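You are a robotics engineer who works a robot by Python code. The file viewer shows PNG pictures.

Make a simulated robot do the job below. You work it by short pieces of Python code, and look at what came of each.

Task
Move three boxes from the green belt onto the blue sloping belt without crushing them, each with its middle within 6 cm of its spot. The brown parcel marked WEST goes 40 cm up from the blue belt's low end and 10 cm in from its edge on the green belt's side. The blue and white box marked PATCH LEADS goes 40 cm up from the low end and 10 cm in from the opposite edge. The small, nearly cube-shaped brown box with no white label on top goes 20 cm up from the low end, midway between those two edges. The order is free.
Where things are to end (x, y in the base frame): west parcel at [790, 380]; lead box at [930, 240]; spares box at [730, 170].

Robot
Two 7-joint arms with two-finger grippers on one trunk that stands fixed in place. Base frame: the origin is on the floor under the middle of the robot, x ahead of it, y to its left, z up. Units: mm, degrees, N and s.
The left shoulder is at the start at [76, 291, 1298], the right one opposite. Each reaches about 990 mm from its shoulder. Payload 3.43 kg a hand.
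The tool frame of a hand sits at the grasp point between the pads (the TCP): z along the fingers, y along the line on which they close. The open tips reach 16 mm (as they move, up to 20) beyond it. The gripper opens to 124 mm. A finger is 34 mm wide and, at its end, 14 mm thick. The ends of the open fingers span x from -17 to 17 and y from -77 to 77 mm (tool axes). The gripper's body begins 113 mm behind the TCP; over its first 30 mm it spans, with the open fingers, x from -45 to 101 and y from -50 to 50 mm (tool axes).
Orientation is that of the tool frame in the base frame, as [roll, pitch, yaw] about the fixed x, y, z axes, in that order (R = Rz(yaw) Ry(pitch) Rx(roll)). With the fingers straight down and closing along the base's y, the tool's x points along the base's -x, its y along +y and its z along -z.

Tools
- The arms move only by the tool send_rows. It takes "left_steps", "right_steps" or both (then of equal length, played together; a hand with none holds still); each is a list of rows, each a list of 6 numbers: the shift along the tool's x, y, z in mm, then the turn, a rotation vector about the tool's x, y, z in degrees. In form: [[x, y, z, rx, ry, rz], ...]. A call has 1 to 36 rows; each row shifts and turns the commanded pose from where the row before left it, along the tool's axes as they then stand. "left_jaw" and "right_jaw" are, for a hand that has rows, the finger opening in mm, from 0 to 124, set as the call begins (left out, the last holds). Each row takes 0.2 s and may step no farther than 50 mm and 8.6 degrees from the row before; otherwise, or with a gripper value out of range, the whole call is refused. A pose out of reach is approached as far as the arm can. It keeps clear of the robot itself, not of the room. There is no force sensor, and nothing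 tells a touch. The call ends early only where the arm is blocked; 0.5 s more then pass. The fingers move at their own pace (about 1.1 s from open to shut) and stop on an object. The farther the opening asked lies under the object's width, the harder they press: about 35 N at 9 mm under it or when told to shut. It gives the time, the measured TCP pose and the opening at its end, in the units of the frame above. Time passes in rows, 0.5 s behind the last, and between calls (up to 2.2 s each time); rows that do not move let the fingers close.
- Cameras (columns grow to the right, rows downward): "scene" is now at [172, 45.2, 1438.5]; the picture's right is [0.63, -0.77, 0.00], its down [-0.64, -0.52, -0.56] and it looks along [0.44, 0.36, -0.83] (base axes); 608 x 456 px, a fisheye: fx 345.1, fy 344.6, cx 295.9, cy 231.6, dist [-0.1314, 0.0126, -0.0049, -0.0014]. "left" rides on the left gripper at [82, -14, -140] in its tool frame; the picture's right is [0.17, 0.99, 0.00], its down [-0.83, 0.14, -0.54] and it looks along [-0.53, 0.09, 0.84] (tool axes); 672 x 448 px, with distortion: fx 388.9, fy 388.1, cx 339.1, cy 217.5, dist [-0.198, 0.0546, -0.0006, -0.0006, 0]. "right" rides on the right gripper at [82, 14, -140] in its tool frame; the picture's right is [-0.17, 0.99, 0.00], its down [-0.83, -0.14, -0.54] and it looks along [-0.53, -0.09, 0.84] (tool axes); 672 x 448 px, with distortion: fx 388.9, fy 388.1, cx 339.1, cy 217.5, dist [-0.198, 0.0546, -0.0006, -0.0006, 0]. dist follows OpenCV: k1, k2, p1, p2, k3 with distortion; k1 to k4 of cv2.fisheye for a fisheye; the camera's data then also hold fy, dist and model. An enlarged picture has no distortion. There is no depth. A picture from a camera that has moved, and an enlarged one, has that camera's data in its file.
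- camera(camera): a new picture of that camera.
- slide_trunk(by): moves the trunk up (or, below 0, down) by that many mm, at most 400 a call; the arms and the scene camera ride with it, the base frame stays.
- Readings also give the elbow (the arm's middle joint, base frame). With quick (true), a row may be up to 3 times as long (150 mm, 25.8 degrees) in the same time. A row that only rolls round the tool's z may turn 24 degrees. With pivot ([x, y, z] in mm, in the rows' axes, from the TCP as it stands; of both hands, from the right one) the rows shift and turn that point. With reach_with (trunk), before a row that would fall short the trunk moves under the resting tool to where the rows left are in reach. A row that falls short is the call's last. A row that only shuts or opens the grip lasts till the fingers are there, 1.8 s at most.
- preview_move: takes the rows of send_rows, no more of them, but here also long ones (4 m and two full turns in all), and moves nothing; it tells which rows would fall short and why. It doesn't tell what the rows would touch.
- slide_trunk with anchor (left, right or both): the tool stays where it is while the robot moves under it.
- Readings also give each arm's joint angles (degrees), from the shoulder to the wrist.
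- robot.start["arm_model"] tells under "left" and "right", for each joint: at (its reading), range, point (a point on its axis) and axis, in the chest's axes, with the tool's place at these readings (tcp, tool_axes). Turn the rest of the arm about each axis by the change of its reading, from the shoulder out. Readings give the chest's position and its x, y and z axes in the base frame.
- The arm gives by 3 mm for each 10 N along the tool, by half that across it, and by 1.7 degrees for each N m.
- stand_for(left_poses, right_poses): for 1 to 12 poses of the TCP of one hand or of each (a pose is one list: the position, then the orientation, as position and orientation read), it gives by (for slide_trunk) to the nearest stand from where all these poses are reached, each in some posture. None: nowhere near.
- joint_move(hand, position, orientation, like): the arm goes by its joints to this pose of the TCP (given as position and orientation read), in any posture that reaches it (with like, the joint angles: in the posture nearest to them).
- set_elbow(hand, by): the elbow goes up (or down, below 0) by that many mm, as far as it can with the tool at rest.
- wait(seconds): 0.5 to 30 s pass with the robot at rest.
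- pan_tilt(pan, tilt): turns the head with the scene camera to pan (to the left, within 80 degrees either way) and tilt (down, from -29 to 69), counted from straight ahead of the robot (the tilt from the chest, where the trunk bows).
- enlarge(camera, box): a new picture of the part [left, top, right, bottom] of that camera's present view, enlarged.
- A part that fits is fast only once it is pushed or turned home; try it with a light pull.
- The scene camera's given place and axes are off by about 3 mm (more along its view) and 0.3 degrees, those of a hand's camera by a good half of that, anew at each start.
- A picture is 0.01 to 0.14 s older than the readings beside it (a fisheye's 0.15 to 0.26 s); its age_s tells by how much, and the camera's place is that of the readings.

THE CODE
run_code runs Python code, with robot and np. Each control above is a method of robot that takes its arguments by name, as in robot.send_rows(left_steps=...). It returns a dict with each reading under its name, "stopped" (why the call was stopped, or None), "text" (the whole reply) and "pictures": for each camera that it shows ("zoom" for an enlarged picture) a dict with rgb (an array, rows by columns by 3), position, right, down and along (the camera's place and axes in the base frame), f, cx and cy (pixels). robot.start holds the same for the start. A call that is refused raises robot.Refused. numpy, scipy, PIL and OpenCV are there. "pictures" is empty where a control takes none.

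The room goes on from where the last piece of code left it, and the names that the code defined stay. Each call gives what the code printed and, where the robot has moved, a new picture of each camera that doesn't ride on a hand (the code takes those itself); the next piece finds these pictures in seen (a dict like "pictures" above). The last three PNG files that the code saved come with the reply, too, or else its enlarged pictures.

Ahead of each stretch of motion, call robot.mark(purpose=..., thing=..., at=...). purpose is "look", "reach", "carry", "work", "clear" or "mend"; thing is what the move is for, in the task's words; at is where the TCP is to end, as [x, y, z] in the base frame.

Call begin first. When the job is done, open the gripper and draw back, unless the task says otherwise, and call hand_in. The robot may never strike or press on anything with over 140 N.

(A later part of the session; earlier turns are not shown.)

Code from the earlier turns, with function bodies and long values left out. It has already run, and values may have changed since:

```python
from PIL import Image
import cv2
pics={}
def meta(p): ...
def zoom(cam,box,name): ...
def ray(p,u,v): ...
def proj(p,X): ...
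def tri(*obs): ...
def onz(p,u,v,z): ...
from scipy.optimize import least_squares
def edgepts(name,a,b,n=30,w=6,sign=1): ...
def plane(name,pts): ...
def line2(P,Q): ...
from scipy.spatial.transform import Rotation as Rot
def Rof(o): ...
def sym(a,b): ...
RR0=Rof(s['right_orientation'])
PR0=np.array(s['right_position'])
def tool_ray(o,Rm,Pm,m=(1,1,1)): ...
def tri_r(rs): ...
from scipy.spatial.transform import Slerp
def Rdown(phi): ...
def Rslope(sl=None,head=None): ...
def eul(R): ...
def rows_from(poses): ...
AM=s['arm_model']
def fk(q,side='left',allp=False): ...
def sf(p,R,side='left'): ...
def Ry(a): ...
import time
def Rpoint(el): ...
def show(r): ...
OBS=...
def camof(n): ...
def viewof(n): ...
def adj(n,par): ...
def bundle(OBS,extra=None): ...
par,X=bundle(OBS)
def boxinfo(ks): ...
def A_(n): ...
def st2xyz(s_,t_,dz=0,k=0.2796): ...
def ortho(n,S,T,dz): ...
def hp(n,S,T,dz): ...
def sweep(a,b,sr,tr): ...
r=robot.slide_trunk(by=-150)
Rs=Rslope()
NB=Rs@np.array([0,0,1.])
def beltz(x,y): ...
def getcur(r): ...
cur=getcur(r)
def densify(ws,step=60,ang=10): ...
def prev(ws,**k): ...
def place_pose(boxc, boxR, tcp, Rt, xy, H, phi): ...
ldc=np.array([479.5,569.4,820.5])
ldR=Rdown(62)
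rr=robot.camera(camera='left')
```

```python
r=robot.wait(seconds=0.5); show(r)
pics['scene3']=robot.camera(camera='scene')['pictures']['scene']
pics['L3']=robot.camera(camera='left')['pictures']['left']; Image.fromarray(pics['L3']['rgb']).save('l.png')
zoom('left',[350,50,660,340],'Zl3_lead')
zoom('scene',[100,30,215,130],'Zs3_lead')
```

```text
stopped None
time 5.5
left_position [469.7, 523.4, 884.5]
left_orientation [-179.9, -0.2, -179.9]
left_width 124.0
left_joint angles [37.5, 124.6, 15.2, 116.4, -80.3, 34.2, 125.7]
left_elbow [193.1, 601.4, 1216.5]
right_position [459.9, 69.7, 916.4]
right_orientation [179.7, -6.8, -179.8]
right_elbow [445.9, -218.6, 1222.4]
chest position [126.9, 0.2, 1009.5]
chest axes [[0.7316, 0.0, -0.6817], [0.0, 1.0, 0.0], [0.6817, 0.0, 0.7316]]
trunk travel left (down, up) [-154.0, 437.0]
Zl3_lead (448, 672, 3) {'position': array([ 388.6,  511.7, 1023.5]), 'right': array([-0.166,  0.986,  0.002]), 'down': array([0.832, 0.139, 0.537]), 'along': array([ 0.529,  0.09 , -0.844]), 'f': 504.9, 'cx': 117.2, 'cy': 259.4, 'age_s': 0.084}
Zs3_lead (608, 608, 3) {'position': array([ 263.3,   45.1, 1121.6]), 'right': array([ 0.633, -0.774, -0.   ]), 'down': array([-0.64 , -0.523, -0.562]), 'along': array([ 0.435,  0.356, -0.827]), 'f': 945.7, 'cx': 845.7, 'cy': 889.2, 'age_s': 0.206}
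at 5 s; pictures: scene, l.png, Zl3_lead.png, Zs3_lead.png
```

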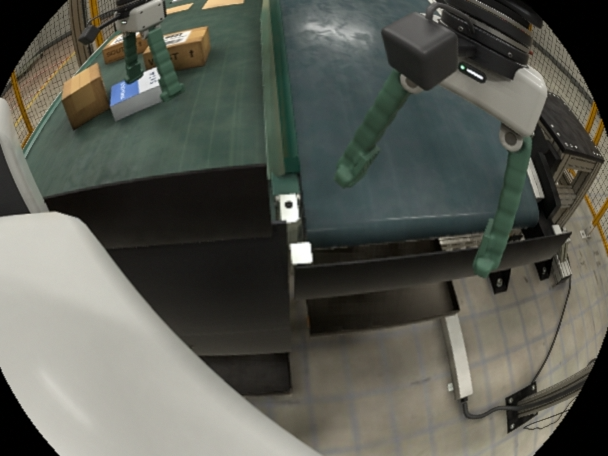

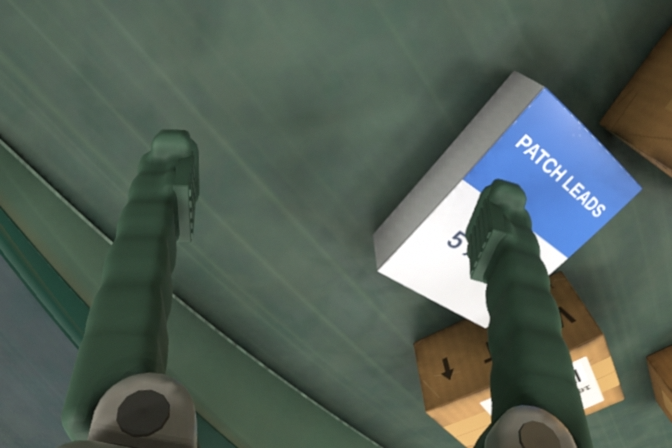

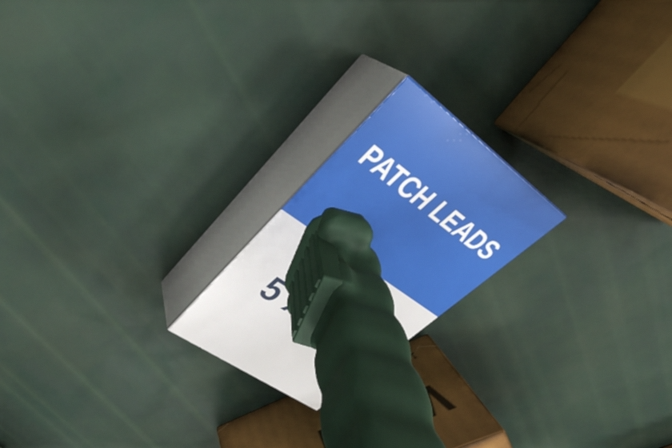

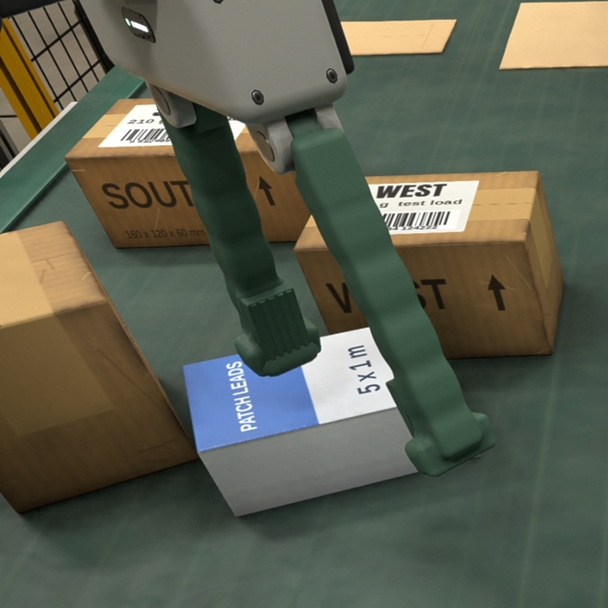

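```python
OBS2=dict(OBS)
OBS2['l2_a']=[('Zl3_lead',566,216),('Zs3_lead',182,365)]
OBS2['l2_d']=[('Zl3_lead',408,74),('Zs3_lead',198,453)]
OBS2['l2_d0']=[('Zl3_lead',363,55),('Zs3_lead',238,516)]
OBS2['cu_c0']=OBS['cu_c0']+[('Zl3_lead',495,123),('Zs3_lead',197,461)]
OBS2['we_a0']=OBS['we_a0']+[('Zl3_lead',425,335)]
OBS2['we_b0']=OBS['we_b0']+[('Zl3_lead',217,427),('Zs3_lead',552,353)]
OBS2['we_c']=OBS['we_c']+[('Zs3_lead',539,171)]
OBS2['cu_b']=OBS['cu_b']+[('Zs3_lead',62,221)]
par,X=bundle(OBS2)
for k in 'slr': print(k,par[k])
for k in X: print(k,X[k].round(1))
for b in ('ld','cu','we'): boxinfo([b+'_'+c for c in 'abcd'])
a_,c_,d_=[onz(A_('Zl3_lead'),*uv,X['ld_a'][2]) for uv in ((566,216),(167,329),(408,74))]
print('lead now',(a_+c_)/2,np.linalg.norm(a_-d_),np.linalg.norm(c_-d_),np.degrees(np.arctan2(*(a_-d_)[[1,0]])),np.degrees(np.arctan2(*(c_-d_)[[1,0]])))
CH=(np.array(r['chest position']),np.array(r['chest axes']).T)
LIM=np.array(AM['left']['range'])
def fkb(q,ch=None):
    ch=ch or CH; p,Rr,pts=fk(q,allp=True); return ch[0]+ch[1]@p,ch[1]@Rr,[ch[0]+ch[1]@x for x in pts]
def ik(p,R,q0,w=0.02,ch=None,marg=0):
    def res(q):
        pp,Rr,_=fkb(q,ch); return np.concatenate([pp-p,3*Rot.from_matrix(R.T@Rr).as_rotvec(degrees=True),w*(q-q0)])
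    sol=least_squares(res,np.clip(q0,LIM[:,0]+marg+.1,LIM[:,1]-marg-.1),bounds=(LIM[:,0]+marg,LIM[:,1]-marg),max_nfev=60)
    return sol.x,np.linalg.norm(sol.fun[:6])
print(fkb(r['left_joint angles'])[0])
ldc=np.array([*((a_+c_)/2)[:2],820.5]); ldR=Rdown(65.6)
cuc=np.array([397.5,758.2,845]); cuR=Rdown(-15.3); wec=np.array([636.1,707.9,835.]); weR=Rdown(45.1)
Rt=ldR@Ry(-20); tcp=ldc+[0,0,11]-ldR[:,0]*10
poses={'ld_pick':(tcp,Rt),'ld_place':place_pose(ldc,ldR,tcp,Rt,(930,240),40,45)}
tcp=cuc+[0,0,32]; poses['cu_pick']=(tcp,cuR); poses['cu_place']=place_pose(cuc,cuR,tcp,cuR,(730,170),90,-45)
tcp=wec+[0,0,24]; poses['we_pick']=(tcp,weR); poses['we_place']=place_pose(wec,weR,tcp,weR,(790,380),70,45)
for k,(p_,R_) in poses.items():
    for q0 in ([150,20,90,60,30,60,0],[160,20,0,70,0,-60,0],[160,20,140,70,30,60,0],[160,20,-90,70,-60,60,0],[160,20,-140,70,-30,60,0]):
        q,e=ik(p_,R_,np.array(q0,float),marg=2)
        if e<3: print(k,q.round(),fkb(q)[2][3].round())
```

```text
rms 0.5355104578489724 max 2.846871848682137
s [-1.346 -2.866 -3.693  0.152 -0.012 -0.292]
l [-0.341 -0.415 -0.09   0.014  0.026  0.021]
r [-0.108  0.06   2.042  0.052 -0.055  0.039]
ld_a [441.3 646.4 840.5]
ld_b [564.3 580.8 840.5]
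ld_c [517.1 493.3 840.6]
ld_d [394.6 558.4 841. ]
ld_d0 [395.  559.  801.4]
ld_c0 [517.4 493.3 801.5]
cu_a [365.9 828.5 889.6]
cu_b [460.6 802.6 889.5]
cu_c [429.6 688.5 889. ]
cu_d [333.1 713.9 889.4]
cu_c0 [428.8 688.3 801.1]
cu_d0 [335.2 714.4 801.3]
cu_m1 [413.3 815.9 889.6]
cu_m2 [380.8 701.1 889.6]
we_a [548.1 718.6 869.4]
we_b [646.8 620.4 869.1]
we_c [723.6 698.1 869.3]
we_d [625.9 796.3 869.6]
we_a0 [548.8 718.9 801.3]
we_b0 [647.  621.3 801.3]
bolt1 [856.1 -36.2 856. ]
bolt2 [969.5  77.  900.7]
hole [454.7 214.5 808.5]
rail0 [748.9 -83.  800.5]
rail1 [ 770.5 -102.2  799.1]
rc1 [ 972.5  742.2 1008.6]
rc2 [ 989.3  725.  1008.1]
rc3 [983.3 753.1 953.1]
w1 [501.  234.5 815.9]
w2 [487.6 248.5 812.7]
l2_a [452.2 706.7 841.2]
l2_d [411.3 618.5 839.1]
l2_d0 [412.2 619.1 800.3]
ld_a centre [479.3 569.7 840.6] sides [139.4  99.4 138.7  99.6] dirs [ -28.1 -118.4  152.    62. ]
cu_a centre [397.3 758.4 889.4] sides [ 98.1 118.3  99.7 119.2] dirs [ -15.3 -105.2  165.2   74. ]
we_a centre [636.1 708.4 869.3] sides [139.2 109.2 138.5 109.9] dirs [ -44.9   45.3  134.8 -135. ]
lead now [494.923 633.729 840.507] 98.77630738422083 138.99847324471233 65.27338698863963 -24.4994662967751
[470.096 523.957 884.95 ]
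ld_pick [ 76. 102. -18. 105. -82.  18.  79.] [ 129.  670. 1071.]
ld_pick [ 76. 102. -19. 105. -82.  18.  79.] [ 129.  670. 1071.]
ld_place [ 125.   -4.    6.   43.  -22. -100.  -26.] [527. 270. 975.]
ld_place [ 157.   -2. -145.   22.  -57.   51.   85.] [ 503.  256. 1128.]
ld_place [ 157.   -2. -145.   22.  -56.   51.   85.] [ 502.  257. 1129.]
cu_pick [ 50. 124. -20.  85. -82.  34. -26.] [ 147.  617. 1203.]
cu_pick [ 42. 137. -35.  91. -53.  47. -13.] [ 171.  565. 1267.]
we_pick [168.  28. 124.  49.  72.  56. 149.] [ 421.  493. 1170.]
we_pick [168.  28. 124.  49.  72.  56. 149.] [ 421.  493. 1170.]
at 5 s; pictures: none, as the robot has not moved
```

```python
m_=AM['left']; AX=np.array(m_['axis']);AX/=np.linalg.norm(AX,axis=1)[:,None]; PT=np.array(m_['point']); AT=np.array(m_['at']); TC=np.array(m_['tcp']); TA=Rot.from_matrix(np.array(m_['tool_axes']).T).as_matrix()
KS=[np.array([[0,-a[2],a[1]],[a[2],0,-a[0]],[-a[1],a[0],0]]) for a in AX]
def fkv(Q,ch):
    N=len(Q); Rm=np.tile(ch[1],(N,1,1)); t=np.tile(ch[0],(N,1)); axs=[];pts=[]
    for i in range(7):
        axs.append(Rm@AX[i]); pts.append(Rm@PT[i]+t)
        th=np.radians(Q[:,i]-AT[i])[:,None,None]; Ri=np.eye(3)+np.sin(th)*KS[i]+(1-np.cos(th))*(KS[i]@KS[i])
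        t=t+np.einsum('nij,nj->ni',Rm,PT[i]-Ri@PT[i]); Rm=Rm@Ri
    return Rm@TC+t,Rm@TA,np.stack(axs,1),np.stack(pts,1)
def ikv(p,R,Q,ch=None,it=80,marg=2):
    ch=ch or CH; Q=Q.copy()
    for _ in range(it):
        pp,Rr,ax,pt=fkv(Q,ch); e=np.concatenate([p-pp,300*Rot.from_matrix(R@Rr.transpose(0,2,1)).as_rotvec()],1)
        J=np.concatenate([np.cross(ax,pp[:,None]-pt),300*ax],2).transpose(0,2,1)
        def st(J): return np.einsum('nji,nj->ni',J,np.linalg.solve(J@J.transpose(0,2,1)+100*np.eye(6),e[...,None])[...,0])
        dq=st(J); blk=((Q<=LIM[:,0]+marg)&(dq<0))|((Q>=LIM[:,1]-marg)&(dq>0)); dq=np.degrees(st(J*(~blk)[:,None,:]))
        dq*=np.minimum(1,20/np.maximum(np.abs(dq).max(1),1e-9))[:,None]; Q=np.clip(Q+dq,LIM[:,0]+marg,LIM[:,1]-marg)
    pp,Rr,ax,pt=fkv(Q,ch); err=np.linalg.norm(p-pp,axis=1)+300*Rot.from_matrix(R@Rr.transpose(0,2,1)).magnitude()
    return Q,err,pt
rng=np.random.default_rng(0)
def fam(p,R,ch=None,N=600,minz=None,grid=45):
    Q,e,pt=ikv(p,R,rng.uniform(LIM[:,0],LIM[:,1],(N,7)),ch); ok=e<1; Q=Q[ok];E=pt[ok,3]; out=[]
    for i in np.argsort(E[:,1]):
        if minz and E[i,2]<minz: continue
        if all(np.abs(Q[i]-o[0]).max()>grid/2.5 for o in out): out.append((Q[i],E[i]))
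    return out
for k,(p_,R_) in poses.items():
    for fl in (0,1):
        R2=R_@np.diag([-1,-1,1.]) if fl else R_
        print(k,'flip' if fl else '',p_.round())
        for q,E in fam(p_,R2,minz=950): print('    ',q.round().astype(int),E.round().astype(int))
```

```text
ld_pick  [504. 630. 832.]
     [ 38 145 -42 111  -3  35 104] [ 194  529 1295]
     [ 46 137 -35 110 -21  34  97] [ 156  568 1264]
     [ 54 126 -28 109 -42  31  90] [ 127  610 1213]
     [ 63 116 -22 107 -61  26  84] [ 118  643 1152]
     [ 74 103 -18 105 -80  19  79] [ 127  668 1077]
ld_pick flip [504. 630. 832.]
     [ 38 145 -42 111  -3  35 -76] [ 194  529 1295]
     [ 46 137 -35 110 -21  34 -83] [ 155  569 1264]
     [ 54 127 -28 109 -40  31 -89] [ 129  607 1217]
     [ 63 115 -21 107 -62  26 -96] [ 118  646 1146]
     [  75  103  -18  105  -81   19 -101] [ 128  669 1076]
ld_place  [935. 231. 930.]
     [139 -10   5  17  58 -84 -97] [ 516  228 1064]
     [128  -6  -6  37  37 -99 -75] [525 246 993]
     [ 125   -5   -3   43   19 -100  -60] [525 256 974]
     [ 124   -4    1   45    1 -101  -45] [525 262 967]
     [ 125   -4    5   44  -17 -100  -30] [526 268 972]
     [128  -2   8  36 -40 -98 -10] [528 282 997]
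     [145   2 -11   4 -58 -73  10] [ 512  299 1106]
ld_place flip [935. 231. 930.]
     [137 -10   3  19  57 -86  84] [ 517  228 1057]
     [128  -6  -6  37  38 -98 103] [525 245 996]
     [ 125   -5   -3   43   20 -100  119] [525 255 975]
     [ 124   -4    1   45    2 -101  135] [525 262 968]
     [ 125   -4    5   44  -17 -100  150] [526 268 972]
     [128  -3   8  38 -37 -99 167] [527 279 992]
     [ 144    2   -9    7  -58  -75 -170] [ 514  301 1097]
cu_pick  [398. 758. 877.]
     [ 36 145 -44  94 -31  51  -3] [ 199  530 1293]
     [ 42 138 -36  91 -51  47 -12] [ 173  562 1269]
     [ 47 130 -27  88 -69  41 -21] [ 155  594 1235]
cu_pick flip [398. 758. 877.]
     [ 40 140 -38  92 -46  49 170] [ 179  553 1277]
     [ 47 130 -27  88 -69  41 159] [ 155  594 1235]
cu_place  [724. 164. 921.]
cu_place flip [724. 164. 921.]
we_pick  [636. 708. 859.]
     [168  28 124  48  72  56 150] [ 421  493 1169]
     [  1 145 -10  61 -42  63  65] [ 374  516 1207]
     [ -2 142   1  55 -60  59  51] [ 380  527 1187]
     [ -8 140  14  44 -78  54  35] [ 394  534 1159]
we_pick flip [636. 708. 859.]
     [168  28 124  48  73  56 -30] [ 421  493 1169]
     [   1  145  -10   61  -42   63 -115] [ 374  516 1207]
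     [  -2  142    1   55  -60   59 -130] [ 380  527 1187]
     [  -8  140   14   44  -78   54 -145] [ 394  534 1159]
we_place  [785. 375. 958.]
we_place flip [785. 375. 958.]
     [167 -16 112  56  82  35   4] [ 462  212 1196]
at 5 s; pictures: none, as the robot has not moved
```

```python
bys=np.array([0,-150,-300.]); cx_=np.polyfit(bys,[59.1,85.1,126.9],2); cz_=np.polyfit(bys,[1306.1,1163.9,1009.5],2); cp_=np.polyfit(bys,[27.25,35.46,42.98],2)
def chest(by): return (np.array([np.polyval(cx_,by),0,np.polyval(cz_,by)]),Ry(np.polyval(cp_,by)))
def best(p,R,ch,N=150):
    # branch B, J7 left free (chosen later by the flip)
    lo=np.array([40,-10,-140,20,-70,-90,-100]);hi=np.array([165,80,0,100,30,70,100])
    out=[]
    for R2 in (R,R@np.diag([-1,-1,1.])):
        Q,e,pt=ikv(p,R2,rng.uniform(lo,hi,(N,7)),ch,it=35,marg=1); ok=(e<1)&(Q[:,1]<90)&(Q[:,2]<30)&(pt[:,3,2]>960)
        for q,E in zip(Q[ok],pt[ok,3]): out.append((np.minimum(q-LIM[:,0],LIM[:,1]-q)[:6].min(),q,E))
    return max(out,key=lambda o:o[0]) if out else None
def fm(o): return '   --' if o is None else '%5.0f'%o[0]
ldR=Rdown(65.4)
BOX={'ld':(ldc,ldR,11,40,(930,240),(45,)),'we':(wec,weR,24,70,(790,380),(45,)),'cu':(cuc,cuR,32,90,(730,170),(-45,-135))}
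t0=time.time()
for k,(c,Rb,dz,H,xy,phis) in BOX.items():
    print(k,'rows lean; columns trunk -100,-150,-200,-250,-300: pick | place')
    for lean in (0,15,25,35):
        Rt=Rb@Ry(lean if k=='cu' else -lean); tcp=c+[0,0,dz]
        line='%3d '%lean+''.join(fm(best(tcp,Rt,chest(b),40)) for b in (-100,-150,-200,-250,-300))
        for phi in phis:
            line+=' |'+''.join(fm(best(*place_pose(c,Rb,tcp,Rt,xy,H,phi),chest(b),40)) for b in (-100,-150,-200,-250,-300))
        print(line,Rt[:,2].round(2))
print(time.time()-t0)
```

```text
ld rows lean; columns trunk -100,-150,-200,-250,-300: pick | place
  0    13    7   --   --   -- |   --   --   --   --   -- [ 0.  0. -1.]
 15    21   11   --   --   -- |   --   20   22   22   20 [ 0.24 -0.11 -0.97]
 25    22   --   --   --   -- |   26   27   27   23   19 [ 0.38 -0.18 -0.91]
 35    --   --   --   --   -- |   36   37   30   24   18 [ 0.52 -0.24 -0.82]
we rows lean; columns trunk -100,-150,-200,-250,-300: pick | place
  0    13    6    3   --   -- |   15   13   11    3   -- [ 0.  0. -1.]
 15    18   11   10    5   -- |   22   19   13    7   -- [ 0.18 -0.18 -0.97]
 25    24   20   14    7   -- |   30   24   18   11    5 [ 0.3  -0.3  -0.91]
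 35    30   26   18    9   -- |   35   31   24   16   11 [ 0.41 -0.4  -0.82]
cu rows lean; columns trunk -100,-150,-200,-250,-300: pick | place
  0    --   --   --   --   -- |   17   16   10    5   -- |   17   13   11    5   -- [ 0.  0. -1.]
 15    --   --   --   --   -- |   11   14    9    3   -- |   23   20   14    8    3 [ 0.07  0.25 -0.97]
 25    --   --   --   --   -- |   10    8    8    2   -- |   29   24   16   12    6 [ 0.11  0.41 -0.91]
 35     5   --   --   --   -- |    6    7    7    1   -- |   35   29   24   18   10 [ 0.15  0.55 -0.82]
16.399272441864014
at 5 s; pictures: none, as the robot has not moved
```

```python
def vplane(n,u,v):
    c,d=ray(A_(n),u,v); return c[:2],d[:2]/np.linalg.norm(d[:2])
for a in (('Zs0',110,200),('Zs0',60,210),('Zs1_boxes',160,235),('Zs1_boxes',100,230),('Zs2_boxes',330,330),('Zs2_boxes',305,330)):
    c,d=vplane(*a); print(a,c,np.degrees(np.arctan2(d[1],d[0])).round(1))
print('left rail', onz(A_('Zs1_boxes'),210,200,810),onz(A_('Zs1_boxes'),40,545,810), onz(A_('Zs1_boxes'),165,245,810))
cur=getcur(r)
sh=fkb(r['left_joint angles'])[2][1]; print('shoulder',sh)
for D in (700,720,730,738):
    h=np.radians(55); u=np.array([np.cos(h)*.95,np.sin(h)*.95,.312]); Rt=Rdown(145)@Ry(-75); W=sh+u*D
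    print(D,prev([cur,(cur[0]+[0,0,150],cur[1]),(W+245*Rt[:,2],Rt)]))
for by in (-100,-130):
    ch=chest(by); tcp=cuc+[0,0,32]; up=by+300
    A_s=[x for x in fam(tcp+[0,0,up],cuR,ch,N=200)]
    pp,Rp=place_pose(cuc,cuR,tcp,cuR,(730,170),90,-45)
    B_s=[x for x in fam(pp+NB*90,Rp,ch,N=300,minz=1000) if x[0][2]<0]
    print(by); 
    for q,E in A_s: print('  A',q.round(),E.round())
    for q,E in B_s: print('  B',q.round(),E.round())
```

```text
('Zs0', 110, 200) [171.335  46.432] 72.8
('Zs0', 60, 210) [171.335  46.432] 75.3
('Zs1_boxes', 160, 235) [210.498  46.036] 75.0
('Zs1_boxes', 100, 230) [210.498  46.036] 77.7
('Zs2_boxes', 330, 330) [262.878  46.428] 76.3
('Zs2_boxes', 305, 330) [262.878  46.428] 78.2
left rail [ 609.909 1246.874  810.   ] [190.01  785.615 810.   ] [ 513.452 1182.041  810.   ]
shoulder [141.532 291.2   995.866]
700 (13, 'every row is in reach')
720 (13, 'every row is in reach')
730 (13, 'every row is in reach')
738 (13, 'every row is in reach')
-100
  A [168.  23. 101.  82.  64.  45.  53.] [ 337.  468. 1441.]
  A [ 18. 145. -40.  88. -26.  54.   3.] [ 192.  529. 1489.]
  A [ 22. 138. -30.  86. -49.  50.  -9.] [ 168.  561. 1467.]
  A [ 25. 130. -20.  82. -67.  44. -18.] [ 154.  591. 1437.]
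  B [ 161.   -6. -145.   77.  -51.   36.   33.] [ 408.  235. 1416.]
  B [ 154.    0. -129.   72.  -69.   26.   22.] [ 432.  267. 1382.]
-130
  A [168.  23.  98.  83.  68.  43.  54.] [ 349.  468. 1406.]
  A [ 20. 145. -41.  89. -26.  53.   3.] [ 194.  529. 1461.]
  A [ 25. 138. -31.  86. -48.  50.  -9.] [ 169.  561. 1439.]
  A [ 28. 129. -19.  82. -69.  42. -19.] [ 153.  595. 1404.]
  B [ 162.   -2. -137.   75.  -62.   34.   27.] [ 415.  253. 1388.]
  B [ 154.    2. -119.   70.  -80.   22.   17.] [ 441.  280. 1347.]
at 5 s; pictures: scene
```

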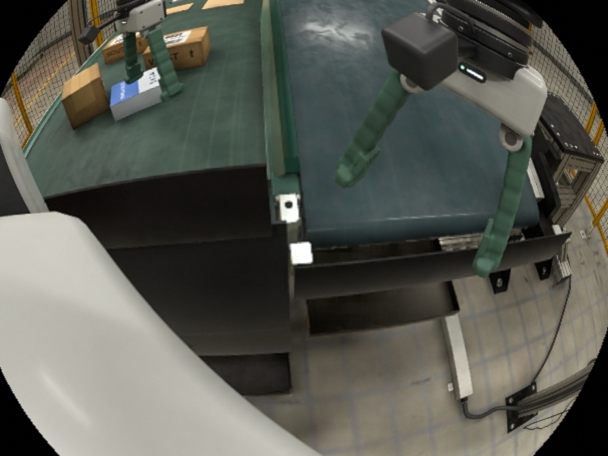

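```python
def simj(qa,qb,ch):
    Q=np.linspace(qa,qb,11); pp,Rr,ax,pt=fkv(Q,ch); pa,pb=pp[0],pp[-1]; u=(pb-pa)/np.linalg.norm(pb-pa)
    for p_,R_,E,q in zip(pp,Rr,pt[:,3],Q):
        g=R_.T@[0,0,-1.]; d=p_-pa
        print(p_.round(),'off',np.linalg.norm(d-u*(d@u)).round(),'g in tool',g.round(2),'tilt',np.degrees(np.arccos(g[2])).round(),'elbow',E.round())
ch=chest(-110)
simj(np.array([23,138,-30,86,-49,50,-9.]),np.array([158,-3,-137,75,-60,31,27.]),ch)
```

```text
[ 395.  756. 1067.] off 0.0 g in tool [0.01 0.01 1.  ] tilt 1.0 elbow [ 170.  560. 1458.]
[343. 770. 983.] off 95.0 g in tool [ 0.18 -0.1   0.98] tilt 12.0 elbow [ 107.  622. 1390.]
[338. 729. 882.] off 195.0 g in tool [ 0.4  -0.13  0.91] tilt 25.0 elbow [  82.  662. 1300.]
[375. 642. 796.] off 269.0 g in tool [ 0.58 -0.1   0.81] tilt 36.0 elbow [ 101.  677. 1208.]
[436. 528. 747.] off 303.0 g in tool [ 0.7  -0.06  0.71] tilt 45.0 elbow [ 160.  667. 1136.]
[499. 405. 738.] off 299.0 g in tool [ 0.76 -0.05  0.65] tilt 49.0 elbow [ 244.  634. 1099.]
[548. 295. 758.] off 269.0 g in tool [ 0.74 -0.06  0.67] tilt 48.0 elbow [ 333.  581. 1105.]
[585. 211. 795.] off 227.0 g in tool [ 0.63 -0.07  0.77] tilt 40.0 elbow [ 408.  511. 1152.]
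[620. 159. 841.] off 176.0 g in tool [ 0.43 -0.06  0.9 ] tilt 26.0 elbow [ 452.  429. 1226.]
[661. 139. 904.] off 104.0 g in tool [ 0.11 -0.03  0.99] tilt 7.0 elbow [ 457.  340. 1312.]
[708. 139. 998.] off 0.0 g in tool [-0.28 -0.    0.96] tilt 16.0 elbow [ 422.  249. 1391.]
at 5 s; pictures: none, as the robot has not moved
```

```python
def best2(p,R,ch,br,N=40):
    lo,hi={'B-':([40,-10,-140,20,-70,-90,-100],[165,80,0,100,30,70,100]),'B+':([100,-20,40,20,20,0,-100],[168,50,145,100,80,70,100]),'A':([-20,100,-50,30,-80,0,-100],[90,145,30,110,0,70,100])}[br]
    out=[]
    for R2 in (R,R@np.diag([-1,-1,1.])):
        Q,e,pt=ikv(p,R2,rng.uniform(lo,hi,(N,7)),ch,it=35,marg=1); ok=(e<1)&(pt[:,3,2]>960)
        ok&={'B-':(Q[:,1]<90)&(Q[:,2]<30),'B+':(Q[:,1]<90)&(Q[:,2]>30),'A':Q[:,1]>90}[br]
        for q,E in zip(Q[ok],pt[ok,3]): out.append((np.minimum(q-LIM[:,0],LIM[:,1]-q)[:6].min(),q,E))
    return max(out,key=lambda o:o[0]) if out else None
TR=(0,-50,-100,-150,-200)
for br in ('B+','B-'):
  for k,(c,Rb,dz,H,xy,phis) in BOX.items():
    if br=='B-' and k!='cu': leans=(0,15,25)
    else: leans=(-20,0,15,25)
    print(br,k,'trunk',TR,'pick | place')
    for lean in leans:
        Rt=Rb@Ry(lean if k=='cu' else -lean); tcp=c+[0,0,dz]
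        line='%3d '%lean+''.join(fm(best2(tcp,Rt,chest(b),br,30)) for b in TR)
        for phi in phis:
            line+=' |'+''.join(fm(best2(*place_pose(c,Rb,tcp,Rt,xy,H,phi),chest(b),br,30)) for b in TR)
        print(line,Rt[:,2].round(2))
```

```text
B+ ld trunk (0, -50, -100, -150, -200) pick | place
-20    27   28   27   27   23 |   --   --   --   --   -- [-0.31  0.14 -0.94]
  0    25   25   27   22   17 |   --   --   --   --   -- [ 0.  0. -1.]
 15    21   22   23   19   13 |   --   --   --   --   -- [ 0.24 -0.11 -0.97]
 25    17   18   28   16   10 |   --   --   12   13   17 [ 0.38 -0.18 -0.91]
B+ we trunk (0, -50, -100, -150, -200) pick | place
-20    --   --    7   15   21 |   --    3    5    6    6 [-0.24  0.24 -0.94]
  0    --   --    8   16   18 |   11   10    9    8    8 [ 0.  0. -1.]
 15     5   13    1    9   13 |   11   11   10   10    7 [ 0.18 -0.18 -0.97]
 25    16   22    6    2    8 |   13   13   12   11    8 [ 0.3  -0.3  -0.91]
B+ cu trunk (0, -50, -100, -150, -200) pick | place
-20    --   10   14   12    3 |    8    5    3    3    3 |    1    2    2    1   -- [-0.09 -0.33 -0.94]
  0    25   25   25   19   10 |   --   --   --   --   -- |   --   --   --   --   -- [ 0.  0. -1.]
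 15    32   33   28   24   18 |   --   --   --   --   -- |   --   --   --   --   -- [ 0.07  0.25 -0.97]
 25    33   34   33   28   20 |   --   --   --   --   -- |   --   --   --   --   -- [ 0.11  0.41 -0.91]
B- ld trunk (0, -50, -100, -150, -200) pick | place
  0    21   18   13    7   -- |   --   --   --   --   -- [ 0.  0. -1.]
 15    35   29   20   10   -- |   --   --   --   20   21 [ 0.24 -0.11 -0.97]
 25    48   41   13   --   -- |   --   22   26   27   27 [ 0.38 -0.18 -0.91]
B- we trunk (0, -50, -100, -150, -200) pick | place
  0    25   22   16    6    3 |   18   15   15    9   10 [ 0.  0. -1.]
 15    13   19   15   14    9 |   28   25   25   19   13 [ 0.18 -0.18 -0.97]
 25    19   24   23   16   14 |   36   33   31   22   18 [ 0.3  -0.3  -0.91]
B- cu trunk (0, -50, -100, -150, -200) pick | place
-20    10    4   --   --   -- |   15   16   13   14   12 |   11    4    2   --   -- [-0.09 -0.33 -0.94]
  0    13    7   --   --   -- |   18   14   16   13    8 |   16   17   16   16   11 [ 0.  0. -1.]
 15    17    4   --   --   -- |   15   11   14   13    8 |   28   26   25   18   14 [ 0.07  0.25 -0.97]
 25    19    3   --   --   -- |   11   10   10   11    8 |   35   32   30   24   18 [ 0.11  0.41 -0.91]
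at 5 s; pictures: none, as the robot has not moved
```

```python
z=zoom('scene',[70,0,180,70],'Zs3_cam')
z2=zoom('scene',[370,0,480,110],'Zs3_rcam')
RL=Rof(r['left_orientation']);PL=np.array(r['left_position']);RR=Rof(r['right_orientation']);PR=np.array(r['right_position'])
def over(n,pts,out):
    im=pics[n]['rgb'].copy()
    for lab,P in pts:
        u,v=proj(A_(n),P)[0]; cv2.circle(im,(int(u),int(v)),3,(255,0,0),-1); cv2.putText(im,lab,(int(u)+4,int(v)),0,.4,(255,255,0),1)
    Image.fromarray(im).save(out)
T_=[(82,-14,-140),(101,-14,-113),(101,-14,-128),(101,10,-128),(101,-38,-128)]
over('Zs3_cam',[(str(t),PL+RL@np.array(t)) for t in T_],'o1.png')
over('Zs3_rcam',[(str(t),PR+RR@(np.array(t)*[1,-1,1])) for t in T_],'o2.png')
over('Zs_up',[(str(t),PR0+RR0@(np.array(t)*[1,-1,1])) for t in T_],'o3.png')
```

```text
Zs3_cam (608, 608, 3) {'position': array([ 263.3,   45.1, 1121.6]), 'right': array([ 0.633, -0.774, -0.   ]), 'down': array([-0.64 , -0.523, -0.562]), 'along': array([ 0.435,  0.356, -0.827]), 'f': 604.6, 'cx': 851.2, 'cy': 910.7, 'age_s': 0.206}
Zs3_rcam (608, 608, 3) {'position': array([ 263.3,   45.1, 1121.6]), 'right': array([ 0.633, -0.774, -0.   ]), 'down': array([-0.64 , -0.523, -0.562]), 'along': array([ 0.435,  0.356, -0.827]), 'f': 792.6, 'cx': -150.9, 'cy': 912.3, 'age_s': 0.206}
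at 5 s; pictures: o1.png, o2.png, o3.png
```

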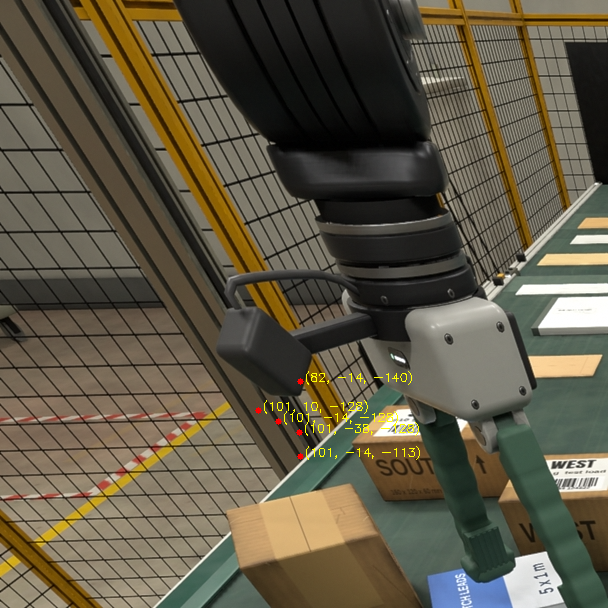

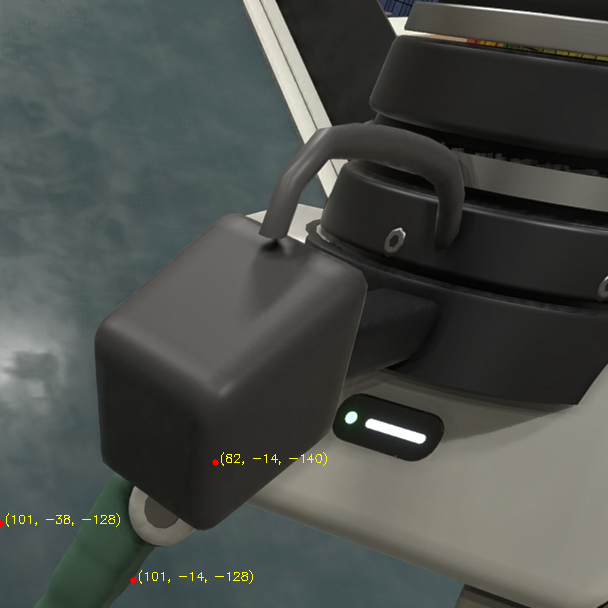

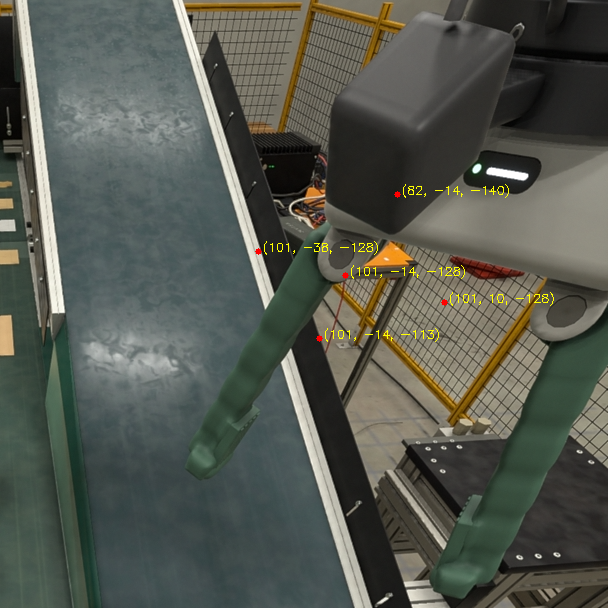

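```python
robot.mark(purpose='reach',thing='blue and white box marked PATCH LEADS',at=[505,629,831])
r=robot.slide_trunk(by=170,anchor='left'); show(r); print(r['right_joint angles'])
CH=(np.array(r['chest position']),np.array(r['chest axes']).T); cur=getcur(r)
pics['L4']=robot.camera(camera='left')['pictures']['left']; Image.fromarray(pics['L4']['rgb']).save('l.png')
for lean in (20,25,28):
    Rt=ldR@Ry(-lean); tcp=ldc+[0,0,11]-ldR[:,0]*10
    pp,Rp=place_pose(ldc,ldR,tcp,Rt,(930,240),40,45)
    ws=[cur,(tcp+[0,0,45],Rt),(tcp,Rt),(tcp+[0,0,110],Rt),(np.array([700,400,980.]),Rp),(pp+NB*50,Rp),(pp,Rp),(pp+NB*50,Rp)]
    print(lean,pp.round(),prev(ws,step=40,ang=8))
    for q,E in fam(tcp,Rt,N=200,minz=950): print('    ',q.round().astype(int),E.round().astype(int))
```

```text
stopped None
time 8.6
left_position [469.7, 524.4, 884.0]
left_orientation [-179.9, -0.2, -179.9]
left_width 124.0
left_joint angles [2.2, 121.1, 15.2, 114.4, -60.4, 15.4, 131.4]
left_elbow [235.8, 614.2, 1326.8]
right_position [457.8, 69.4, 1085.6]
right_orientation [179.9, -7.0, -180.0]
right_elbow [375.0, -208.9, 1429.0]
chest position [81.5, -0.3, 1182.4]
chest axes [[0.8234, 0.0, -0.5674], [0.0, 1.0, 0.0], [0.5674, 0.0, 0.8234]]
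trunk travel left (down, up) [-324.0, 267.0]
[168.9, -8.0, -105.5, 86.6, -68.3, 51.8, -172.1]
20 [935. 231. 930.] (29, 'left hand would fall short: row 21, 22, 23, 24, 25 (row 21: joint 2 at its end (1 is at the shoulder); short by 9.0 mm and 0.0 degrees; another posture of the arm reaches the last pose; with reach_with the robot looks for a place from which the rows are in reach)')
     [136  16 108  95  82  -5 135] [ 455  423 1236]
     [150  21 122  99  62   6 128] [ 418  457 1308]
     [163  30 134 101  41  13 120] [ 362  504 1356]
     [-11 145 -41 102  30  16 115] [ 330  529 1367]
     [ -2 136 -33 103  12  18 107] [ 276  570 1369]
     [  7 126 -26 103  -7  18  99] [ 225  609 1349]
     [ 17 113 -17 102 -30  16  88] [ 170  649 1295]
     [ 35  78   9  96 -81  -4  69] [ 130  668 1095]
     [ 38  93 -13  99 -61   6  75] [ 128  675 1184]
     [ 12  89  18  98 -67   4  73] [ 126  676 1159]
     [ -6  89  35  98 -65   4  74] [ 126  676 1164]
     [ 58  91 -31  99 -63   5  74] [ 127  676 1173]
     [ 166   91 -137   98  -65    4   74] [ 126  676 1165]
     [-25  89  54  98 -65   5  74] [ 127  676 1166]
     [ 141   91 -112   98  -65    5   74] [ 127  676 1167]
     [ 89  91 -61  99 -64   5  74] [ 127  676 1170]
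     [120  90 -92  98 -65   5  74] [ 127  676 1168]
     [-47  90  75  98 -65   5  74] [ 127  676 1167]
25 [935. 231. 930.] (30, 'left hand would fall short: row 23, 24, 25, 26 (row 23: joint 2 at its end (1 is at the shoulder); short by 20.0 mm and 0.0 degrees; another posture of the arm reaches the last pose; with reach_with the robot looks for a place from which the rows are in reach)')
     [139  19 111  96  82  -6 130] [ 443  446 1245]
     [154  26 124 100  61   5 124] [ 398  485 1317]
     [-14 145 -45 102  41  12 115] [ 338  530 1355]
     [168  36 136 102  38  13 114] [ 330  536 1358]
     [ -3 136 -37 103  21  16 107] [ 277  573 1364]
     [ 15 119 -28 104 -10  17  93] [ 184  634 1325]
     [ 27 108 -25 103 -29  15  85] [ 140  660 1274]
     [ 26  72  23  96 -82  -6  65] [ 111  661 1063]
     [  1  83  33  99 -67   2  69] [ 102  674 1129]
     [ 54  97 -36 101 -48  10  77] [ 112  675 1209]
     [ 168   96 -137   99  -64    4   71] [ 102  676 1143]
     [-18  85  48 100 -63   4  71] [ 102  676 1148]
     [ 73  95 -52 101 -52   9  75] [ 108  676 1191]
     [ 143   94 -115  100  -60    6   72] [ 103  677 1158]
     [-39  86  67 100 -60   6  72] [ 103  677 1159]
     [ 96  94 -72 101 -55   7  74] [ 105  677 1178]
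     [125  94 -98 100 -58   6  73] [ 104  677 1166]
     [-64  86  90 100 -57   7  73] [ 104  677 1170]
28 [935. 231. 930.] (30, 'left hand would fall short: row 23, 24, 25, 26 (row 23: joint 2 at its end (1 is at the shoulder); short by 5.0 mm and 0.0 degrees; another posture of the arm reaches the last pose; with reach_with the robot looks for a place from which the rows are in reach)')
     [146  24 118  98  74  -2 125] [ 419  475 1281]
     [159  32 129 101  55   7 119] [ 369  514 1332]
     [-16 145 -48 102  47  10 115] [ 344  531 1346]
     [ -2 134 -39 104  24  15 106] [ 270  580 1359]
     [ 14 120 -31 104  -3  17  94] [ 185  632 1329]
     [ 23  69  28  97 -82  -6  62] [ 101  656 1047]
     [ 28 110 -30 104 -21  15  86] [ 139  658 1284]
     [  5  78  33  99 -69   1  66] [  89  671 1103]
     [ 50 101 -39 103 -38  12  78] [ 108  672 1228]
     [ 168   99 -136  100  -62    4   69] [  88  675 1130]
     [-13  82  45 100 -62   4  69] [  88  675 1132]
     [ 73  97 -55 102 -46  10  75] [  98  676 1200]
     [ 144   96 -117  101  -57    6   71] [  89  676 1153]
     [-39  84  66 101 -57   6  71] [  90  676 1155]
     [ 98  96 -76 101 -50   9  73] [  94  677 1182]
     [ 126   96 -101  101  -54    7   72] [  91  677 1165]
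     [-57  84  81 101 -54   7  72] [  91  677 1166]
at 9 s; pictures: scene, l.png
```

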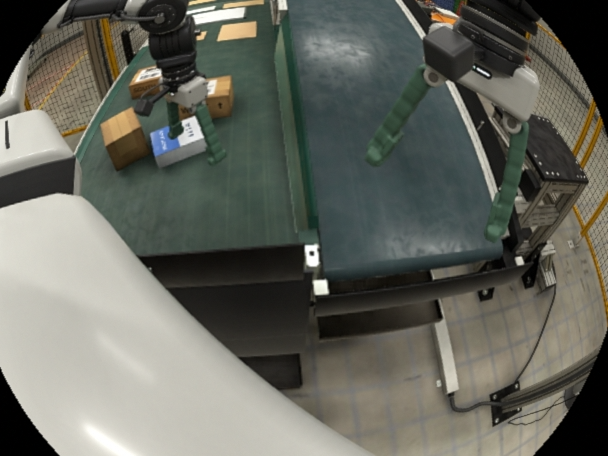

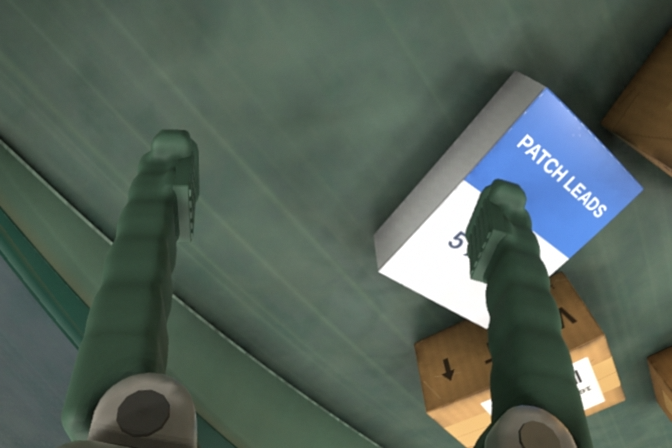

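```python
def traj(ws,v=42,w=7.5,acc=2.5,corner=40):
    # smooth path through waypoints (corners rounded), eased in and out; one pose per 0.2 s row
    d=densify(ws,step=2,ang=0.4); P=np.array([x[0] for x in d]); Q=Rot.from_matrix([x[1] for x in d]).as_quat()
    for i in range(1,len(Q)):
        if Q[i]@Q[i-1]<0: Q[i]*=-1
    k=int(min(corner/2,len(P)-2))
    if len(ws)>2 and k>1:
        def sm(A):
            Ap=np.concatenate([2*A[0]-A[k:0:-1],A,2*A[-1]-A[-2:-k-2:-1]]); ker=np.hanning(2*k+1); ker/=ker.sum()
            return np.stack([np.convolve(Ap[:,j],ker,'valid') for j in range(A.shape[1])],1)
        P=sm(P);Q=sm(Q)
    Rr=Rot.from_quat(Q); c=np.maximum(np.linalg.norm(np.diff(P,axis=0),axis=1)/v,np.degrees((Rr[:-1].inv()*Rr[1:]).magnitude())/w)
    cs=np.concatenate([[0],np.cumsum(c+1e-9)]); n=int(np.ceil(cs[-1]+acc))
    tt=(np.arange(n)+.5); sp=np.minimum(1,np.minimum(tt/acc,(n-tt)/(acc*1.2))); u=np.concatenate([[0],np.cumsum(sp)]); u*=cs[-1]/u[-1]
    u=np.clip(u,0,cs[-1]); sl=Slerp(cs,Rr)
    return [(np.array([np.interp(x,cs,P[:,j]) for j in range(3)]),sl(x).as_matrix()) for x in u]
def chk(rows): 
    a=np.array(rows); return len(a),np.linalg.norm(a[:,:3],axis=1).max().round(1),np.linalg.norm(a[:,3:],axis=1).max().round(1)
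def pv(ws,**k):
    rows=rows_from(traj(ws,**k))
    try: t=robot.preview_move(left_steps=rows)['text']
    except robot.Refused as e: t='refused '+str(e)
    return chk(rows),t
def go(ws,jaw=None,tail=0,**k):
    global r,cur
    T_=traj([cur]+ws,**k); rows=rows_from(T_)+[[0]*6]*tail
    kw={} if jaw is None else {'left_jaw':jaw}
    r=robot.send_rows(left_steps=rows,**kw); m=getcur(r)
    print('rows',chk(rows),'stopped',r['stopped'],'t',r['time'],'| pos',m[0],'err',(m[0]-ws[-1][0]).round(1),'rot err',Rot.from_matrix(m[1]@ws[-1][1].T).as_rotvec(degrees=True).round(1),'| width',r['left_width'],'| q',r['left_joint angles'],'elbow',r['left_elbow'],'chest',r['chest position'])
    cur=ws[-1] if (r['stopped'] is None and np.linalg.norm(m[0]-ws[-1][0])<8) else m
    return r
def snap(name,cam='left',save=True):
    pics[name]=robot.camera(camera=cam)['pictures'][cam]
    if save: Image.fromarray(pics[name]['rgb']).save(name+'.png')
LEAN=25
ldRt=ldR@Ry(-LEAN); ld_tcp=np.array([ldc[0],ldc[1],831.])-ldR[:,0]*13; ld_pre=ld_tcp-50*ldRt[:,2]
print(ld_tcp,ld_pre,pv([cur,(ld_pre,ldRt)],v=30,w=6))
go([(ld_pre,ldRt)],v=30,w=6)
snap('L5'); zoom('left',[150,40,560,380],'Zl5')
```

```text
[506.743 628.318 831.   ] [487.53  637.114 876.315] ((9, np.float64(18.2), np.float64(5.6)), 'every row is in reach')
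rows (9, np.float64(18.2), np.float64(5.6)) stopped None t 10.7 | pos [486.  637.5 876.8] err [-1.5  0.4  0.5] rot err [ 0.  -0.1  0.1] | width 124.0 | q [48.2, 107.6, -34.9, 105.1, -40.4, 16.2, 81.8] elbow [99.3, 663.7, 1274.9] chest [81.5, -0.4, 1182.7]
Zl5 (448, 672, 3) {'position': array([359.9, 680.2, 968. ]), 'right': array([ 0.272,  0.96 , -0.069]), 'down': array([ 0.532, -0.091,  0.842]), 'along': array([ 0.801, -0.266, -0.536]), 'f': 457.3, 'cx': 312.1, 'cy': 234.2, 'age_s': 0.076}
at 11 s; pictures: scene, L5.png, Zl5.png
```

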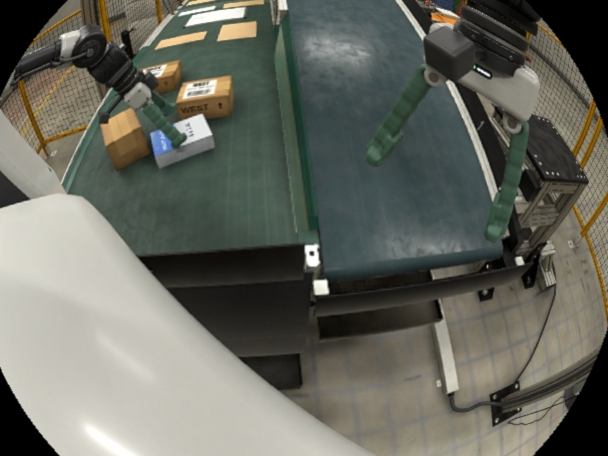

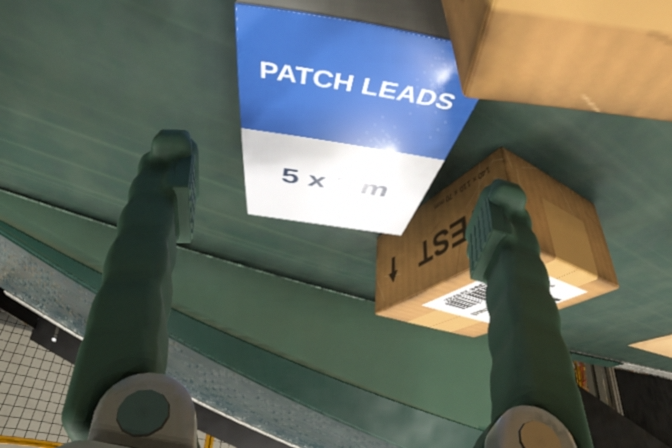

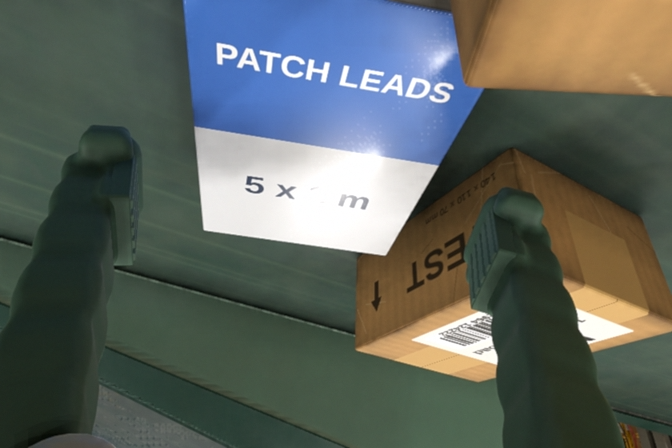

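```python
for n,uv in (('Zl5',(203,230)),('Zl5',(386,255)),('L5',(236,2))):
    P=onz(A_(n),*uv,840.5); print(P,'box frame',ldR.T@(P-ldc))
print('cube c',proj(A_('Zl5'),X['cu_c']),'west a0',proj(A_('Zl5'),X['we_a0']),'we_b',proj(A_('Zl5'),X['we_b']))
for q,E in sorted(fam(ld_pre,ldRt,N=300,minz=950),key=lambda o:-o[1][2]):
    if q[1]>90: print('    ',q.round().astype(int),E.round().astype(int))
```

```text
[536.013 560.83  840.5  ] box frame [-67.707 -49.178 -20.   ]
[576.983 651.281 840.5  ] box frame [-67.305  50.119 -20.   ]
[409.764 619.421 840.5  ] box frame [ 71.474 -48.46  -20.   ]
cube c [[467.56   92.972]] west a0 [[511.052 149.393]] we_b [[354.615 349.542]]
     [ -4 145 -49 105  37  17 113] [ 301  531 1395]
     [ 13 133 -40 107   8  21 101] [ 212  587 1390]
     [ 25 123 -35 106 -12  21  93] [ 156  625 1356]
     [ 39 113 -33 106 -31  18  85] [ 115  652 1305]
     [ 57 104 -38 104 -47  15  79] [  93  669 1250]
     [ 77 100 -51 103 -56  12  76] [  86  674 1213]
     [ 98  98 -67 103 -61  10  74] [  84  676 1192]
     [119  97 -85 102 -65   8  73] [  84  677 1175]
     [ 146   97 -108  102  -70    6   71] [  85  676 1155]
     [ 167   99 -126  101  -75    4   70] [  88  675 1136]
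at 11 s; pictures: none, as the robot has not moved
```

```python
r=robot.set_elbow(hand='left',by=-100); show(r)
ldc=ldc+ldR@np.array([1.8,0.4,0])
ld_tcp=np.array([ldc[0],ldc[1],831.])-ldR[:,0]*13
cur=getcur(r)
pp,Rp=place_pose(ldc,ldR,ld_tcp,ldRt,(930,240),40,45); print(pp)
ws=[cur,(ld_tcp,ldRt),(ld_tcp+[0,0,100],ldRt),(np.array([700,420,975.]),Rp),(pp+NB*50,Rp),(pp,Rp),(pp+NB*50,Rp)]
print(prev(ws,step=40,ang=8))
```

```text
stopped None
time 13.9
left_position [486.1, 637.3, 876.3]
left_orientation [179.9, 25.2, 155.7]
left_width 124.0
left_joint angles [112.5, 97.1, -79.4, 102.7, -64.3, 8.7, 73.5]
left_elbow [82.7, 676.2, 1178.2]
right_position [459.4, 71.4, 1086.2]
right_orientation [179.7, -6.8, -179.9]
right_elbow [375.0, -208.9, 1429.0]
chest position [81.4, 0.6, 1181.1]
chest axes [[0.8227, 0.0, -0.5685], [0.0, 1.0, 0.0], [0.5685, 0.0, 0.8227]]
trunk travel left (down, up) [-324.0, 267.0]
[937.146 228.761 929.349]
(25, 'every row is in reach')
at 14 s; pictures: scene
```

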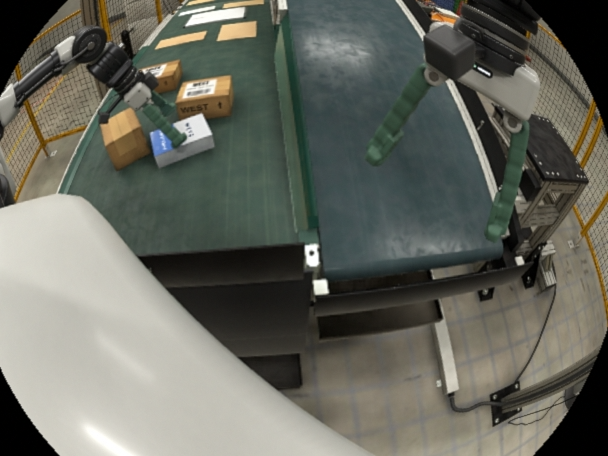

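```python
robot.mark(purpose='reach',thing='blue and white box marked PATCH LEADS',at=[float(x) for x in ld_tcp.round()])
cur=(ld_pre,ldRt)
go([(ld_tcp,ldRt)],v=18,acc=1.5)
def jaw(w,n=2):
    global r
    r=robot.send_rows(left_steps=[[0]*6]*n,left_jaw=w); print('jaw',w,'->',r['left_width'],r['left_position'],r['left_orientation'],r['stopped'],r['time'])
if r['stopped'] is None and np.linalg.norm(np.array(r['left_position'])-ld_tcp)<3.5: jaw(104,1)
snap('L6'); zoom('scene',[110,80,230,180],'Zs6')
```

```text
rows (5, np.float64(14.3), np.float64(0.0)) stopped None t 15.4 | pos [505.5 629.1 830.6] err [ 0.2 -0.3 -0.4] rot err [-0.  -0.2  0.3] | width 124.0 | q [108.2, 93.8, -83.0, 100.5, -56.5, 6.7, 73.6] elbow [104.1, 675.6, 1172.9] chest [81.4, 0.6, 1181.2]
jaw 104 -> 106.0 [505.3, 629.1, 830.6] [179.8, 25.1, 155.1] None 15.9
Zs6 (608, 608, 3) {'position': array([ 206.7,   45.1, 1305.1]), 'right': array([ 0.633, -0.774,  0.   ]), 'down': array([-0.64 , -0.523, -0.562]), 'along': array([ 0.435,  0.356, -0.827]), 'f': 1163.1, 'cx': 836.4, 'cy': 734.9, 'age_s': 0.211}
at 16 s; pictures: scene, L6.png, Zs6.png
```

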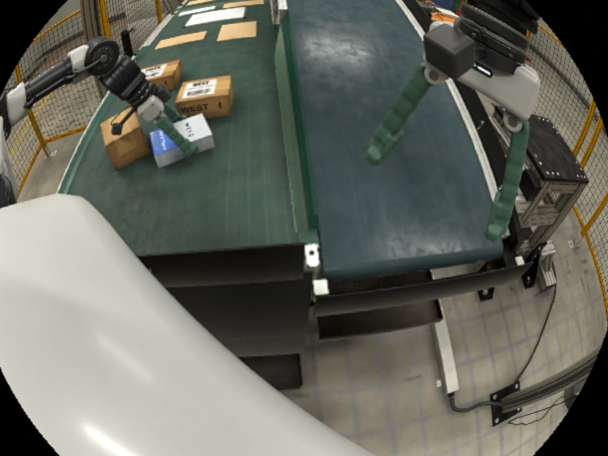

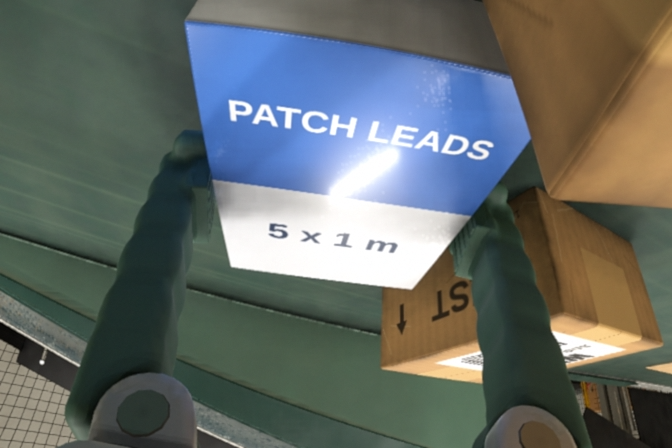

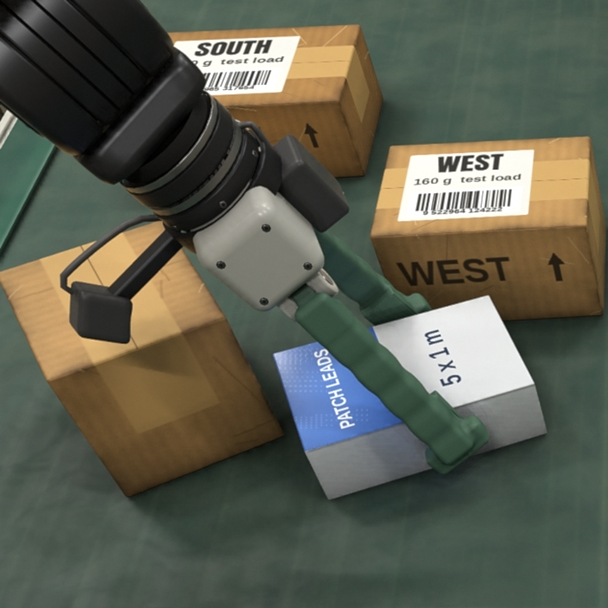

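```python
robot.mark(purpose='carry',thing='blue and white box marked PATCH LEADS',at=[float(x) for x in pp.round()])
go([(ld_tcp+[0,0,75],ldRt)],v=22,acc=2)
snap('L7'); zoom('scene',[100,50,230,170],'Zs7')
```

```text
rows (6, np.float64(19.6), np.float64(0.0)) stopped None t 17.5 | pos [506.  630.1 907.2] err [0.7 0.7 1.2] rot err [ 0.  -0.1 -0.1] | width 106.4 | q [112.4, 94.3, -73.1, 101.4, -70.2, 8.9, 74.7] elbow [100.5, 679.4, 1180.6] chest [81.5, 0.8, 1181.2]
Zs7 (608, 608, 3) {'position': array([ 206.8,   45.3, 1305.1]), 'right': array([ 0.633, -0.774,  0.   ]), 'down': array([-0.64 , -0.524, -0.562]), 'along': array([ 0.435,  0.356, -0.827]), 'f': 949.7, 'cx': 795.3, 'cy': 760.8, 'age_s': 0.211}
at 18 s; pictures: scene, L7.png, Zs7.png
```

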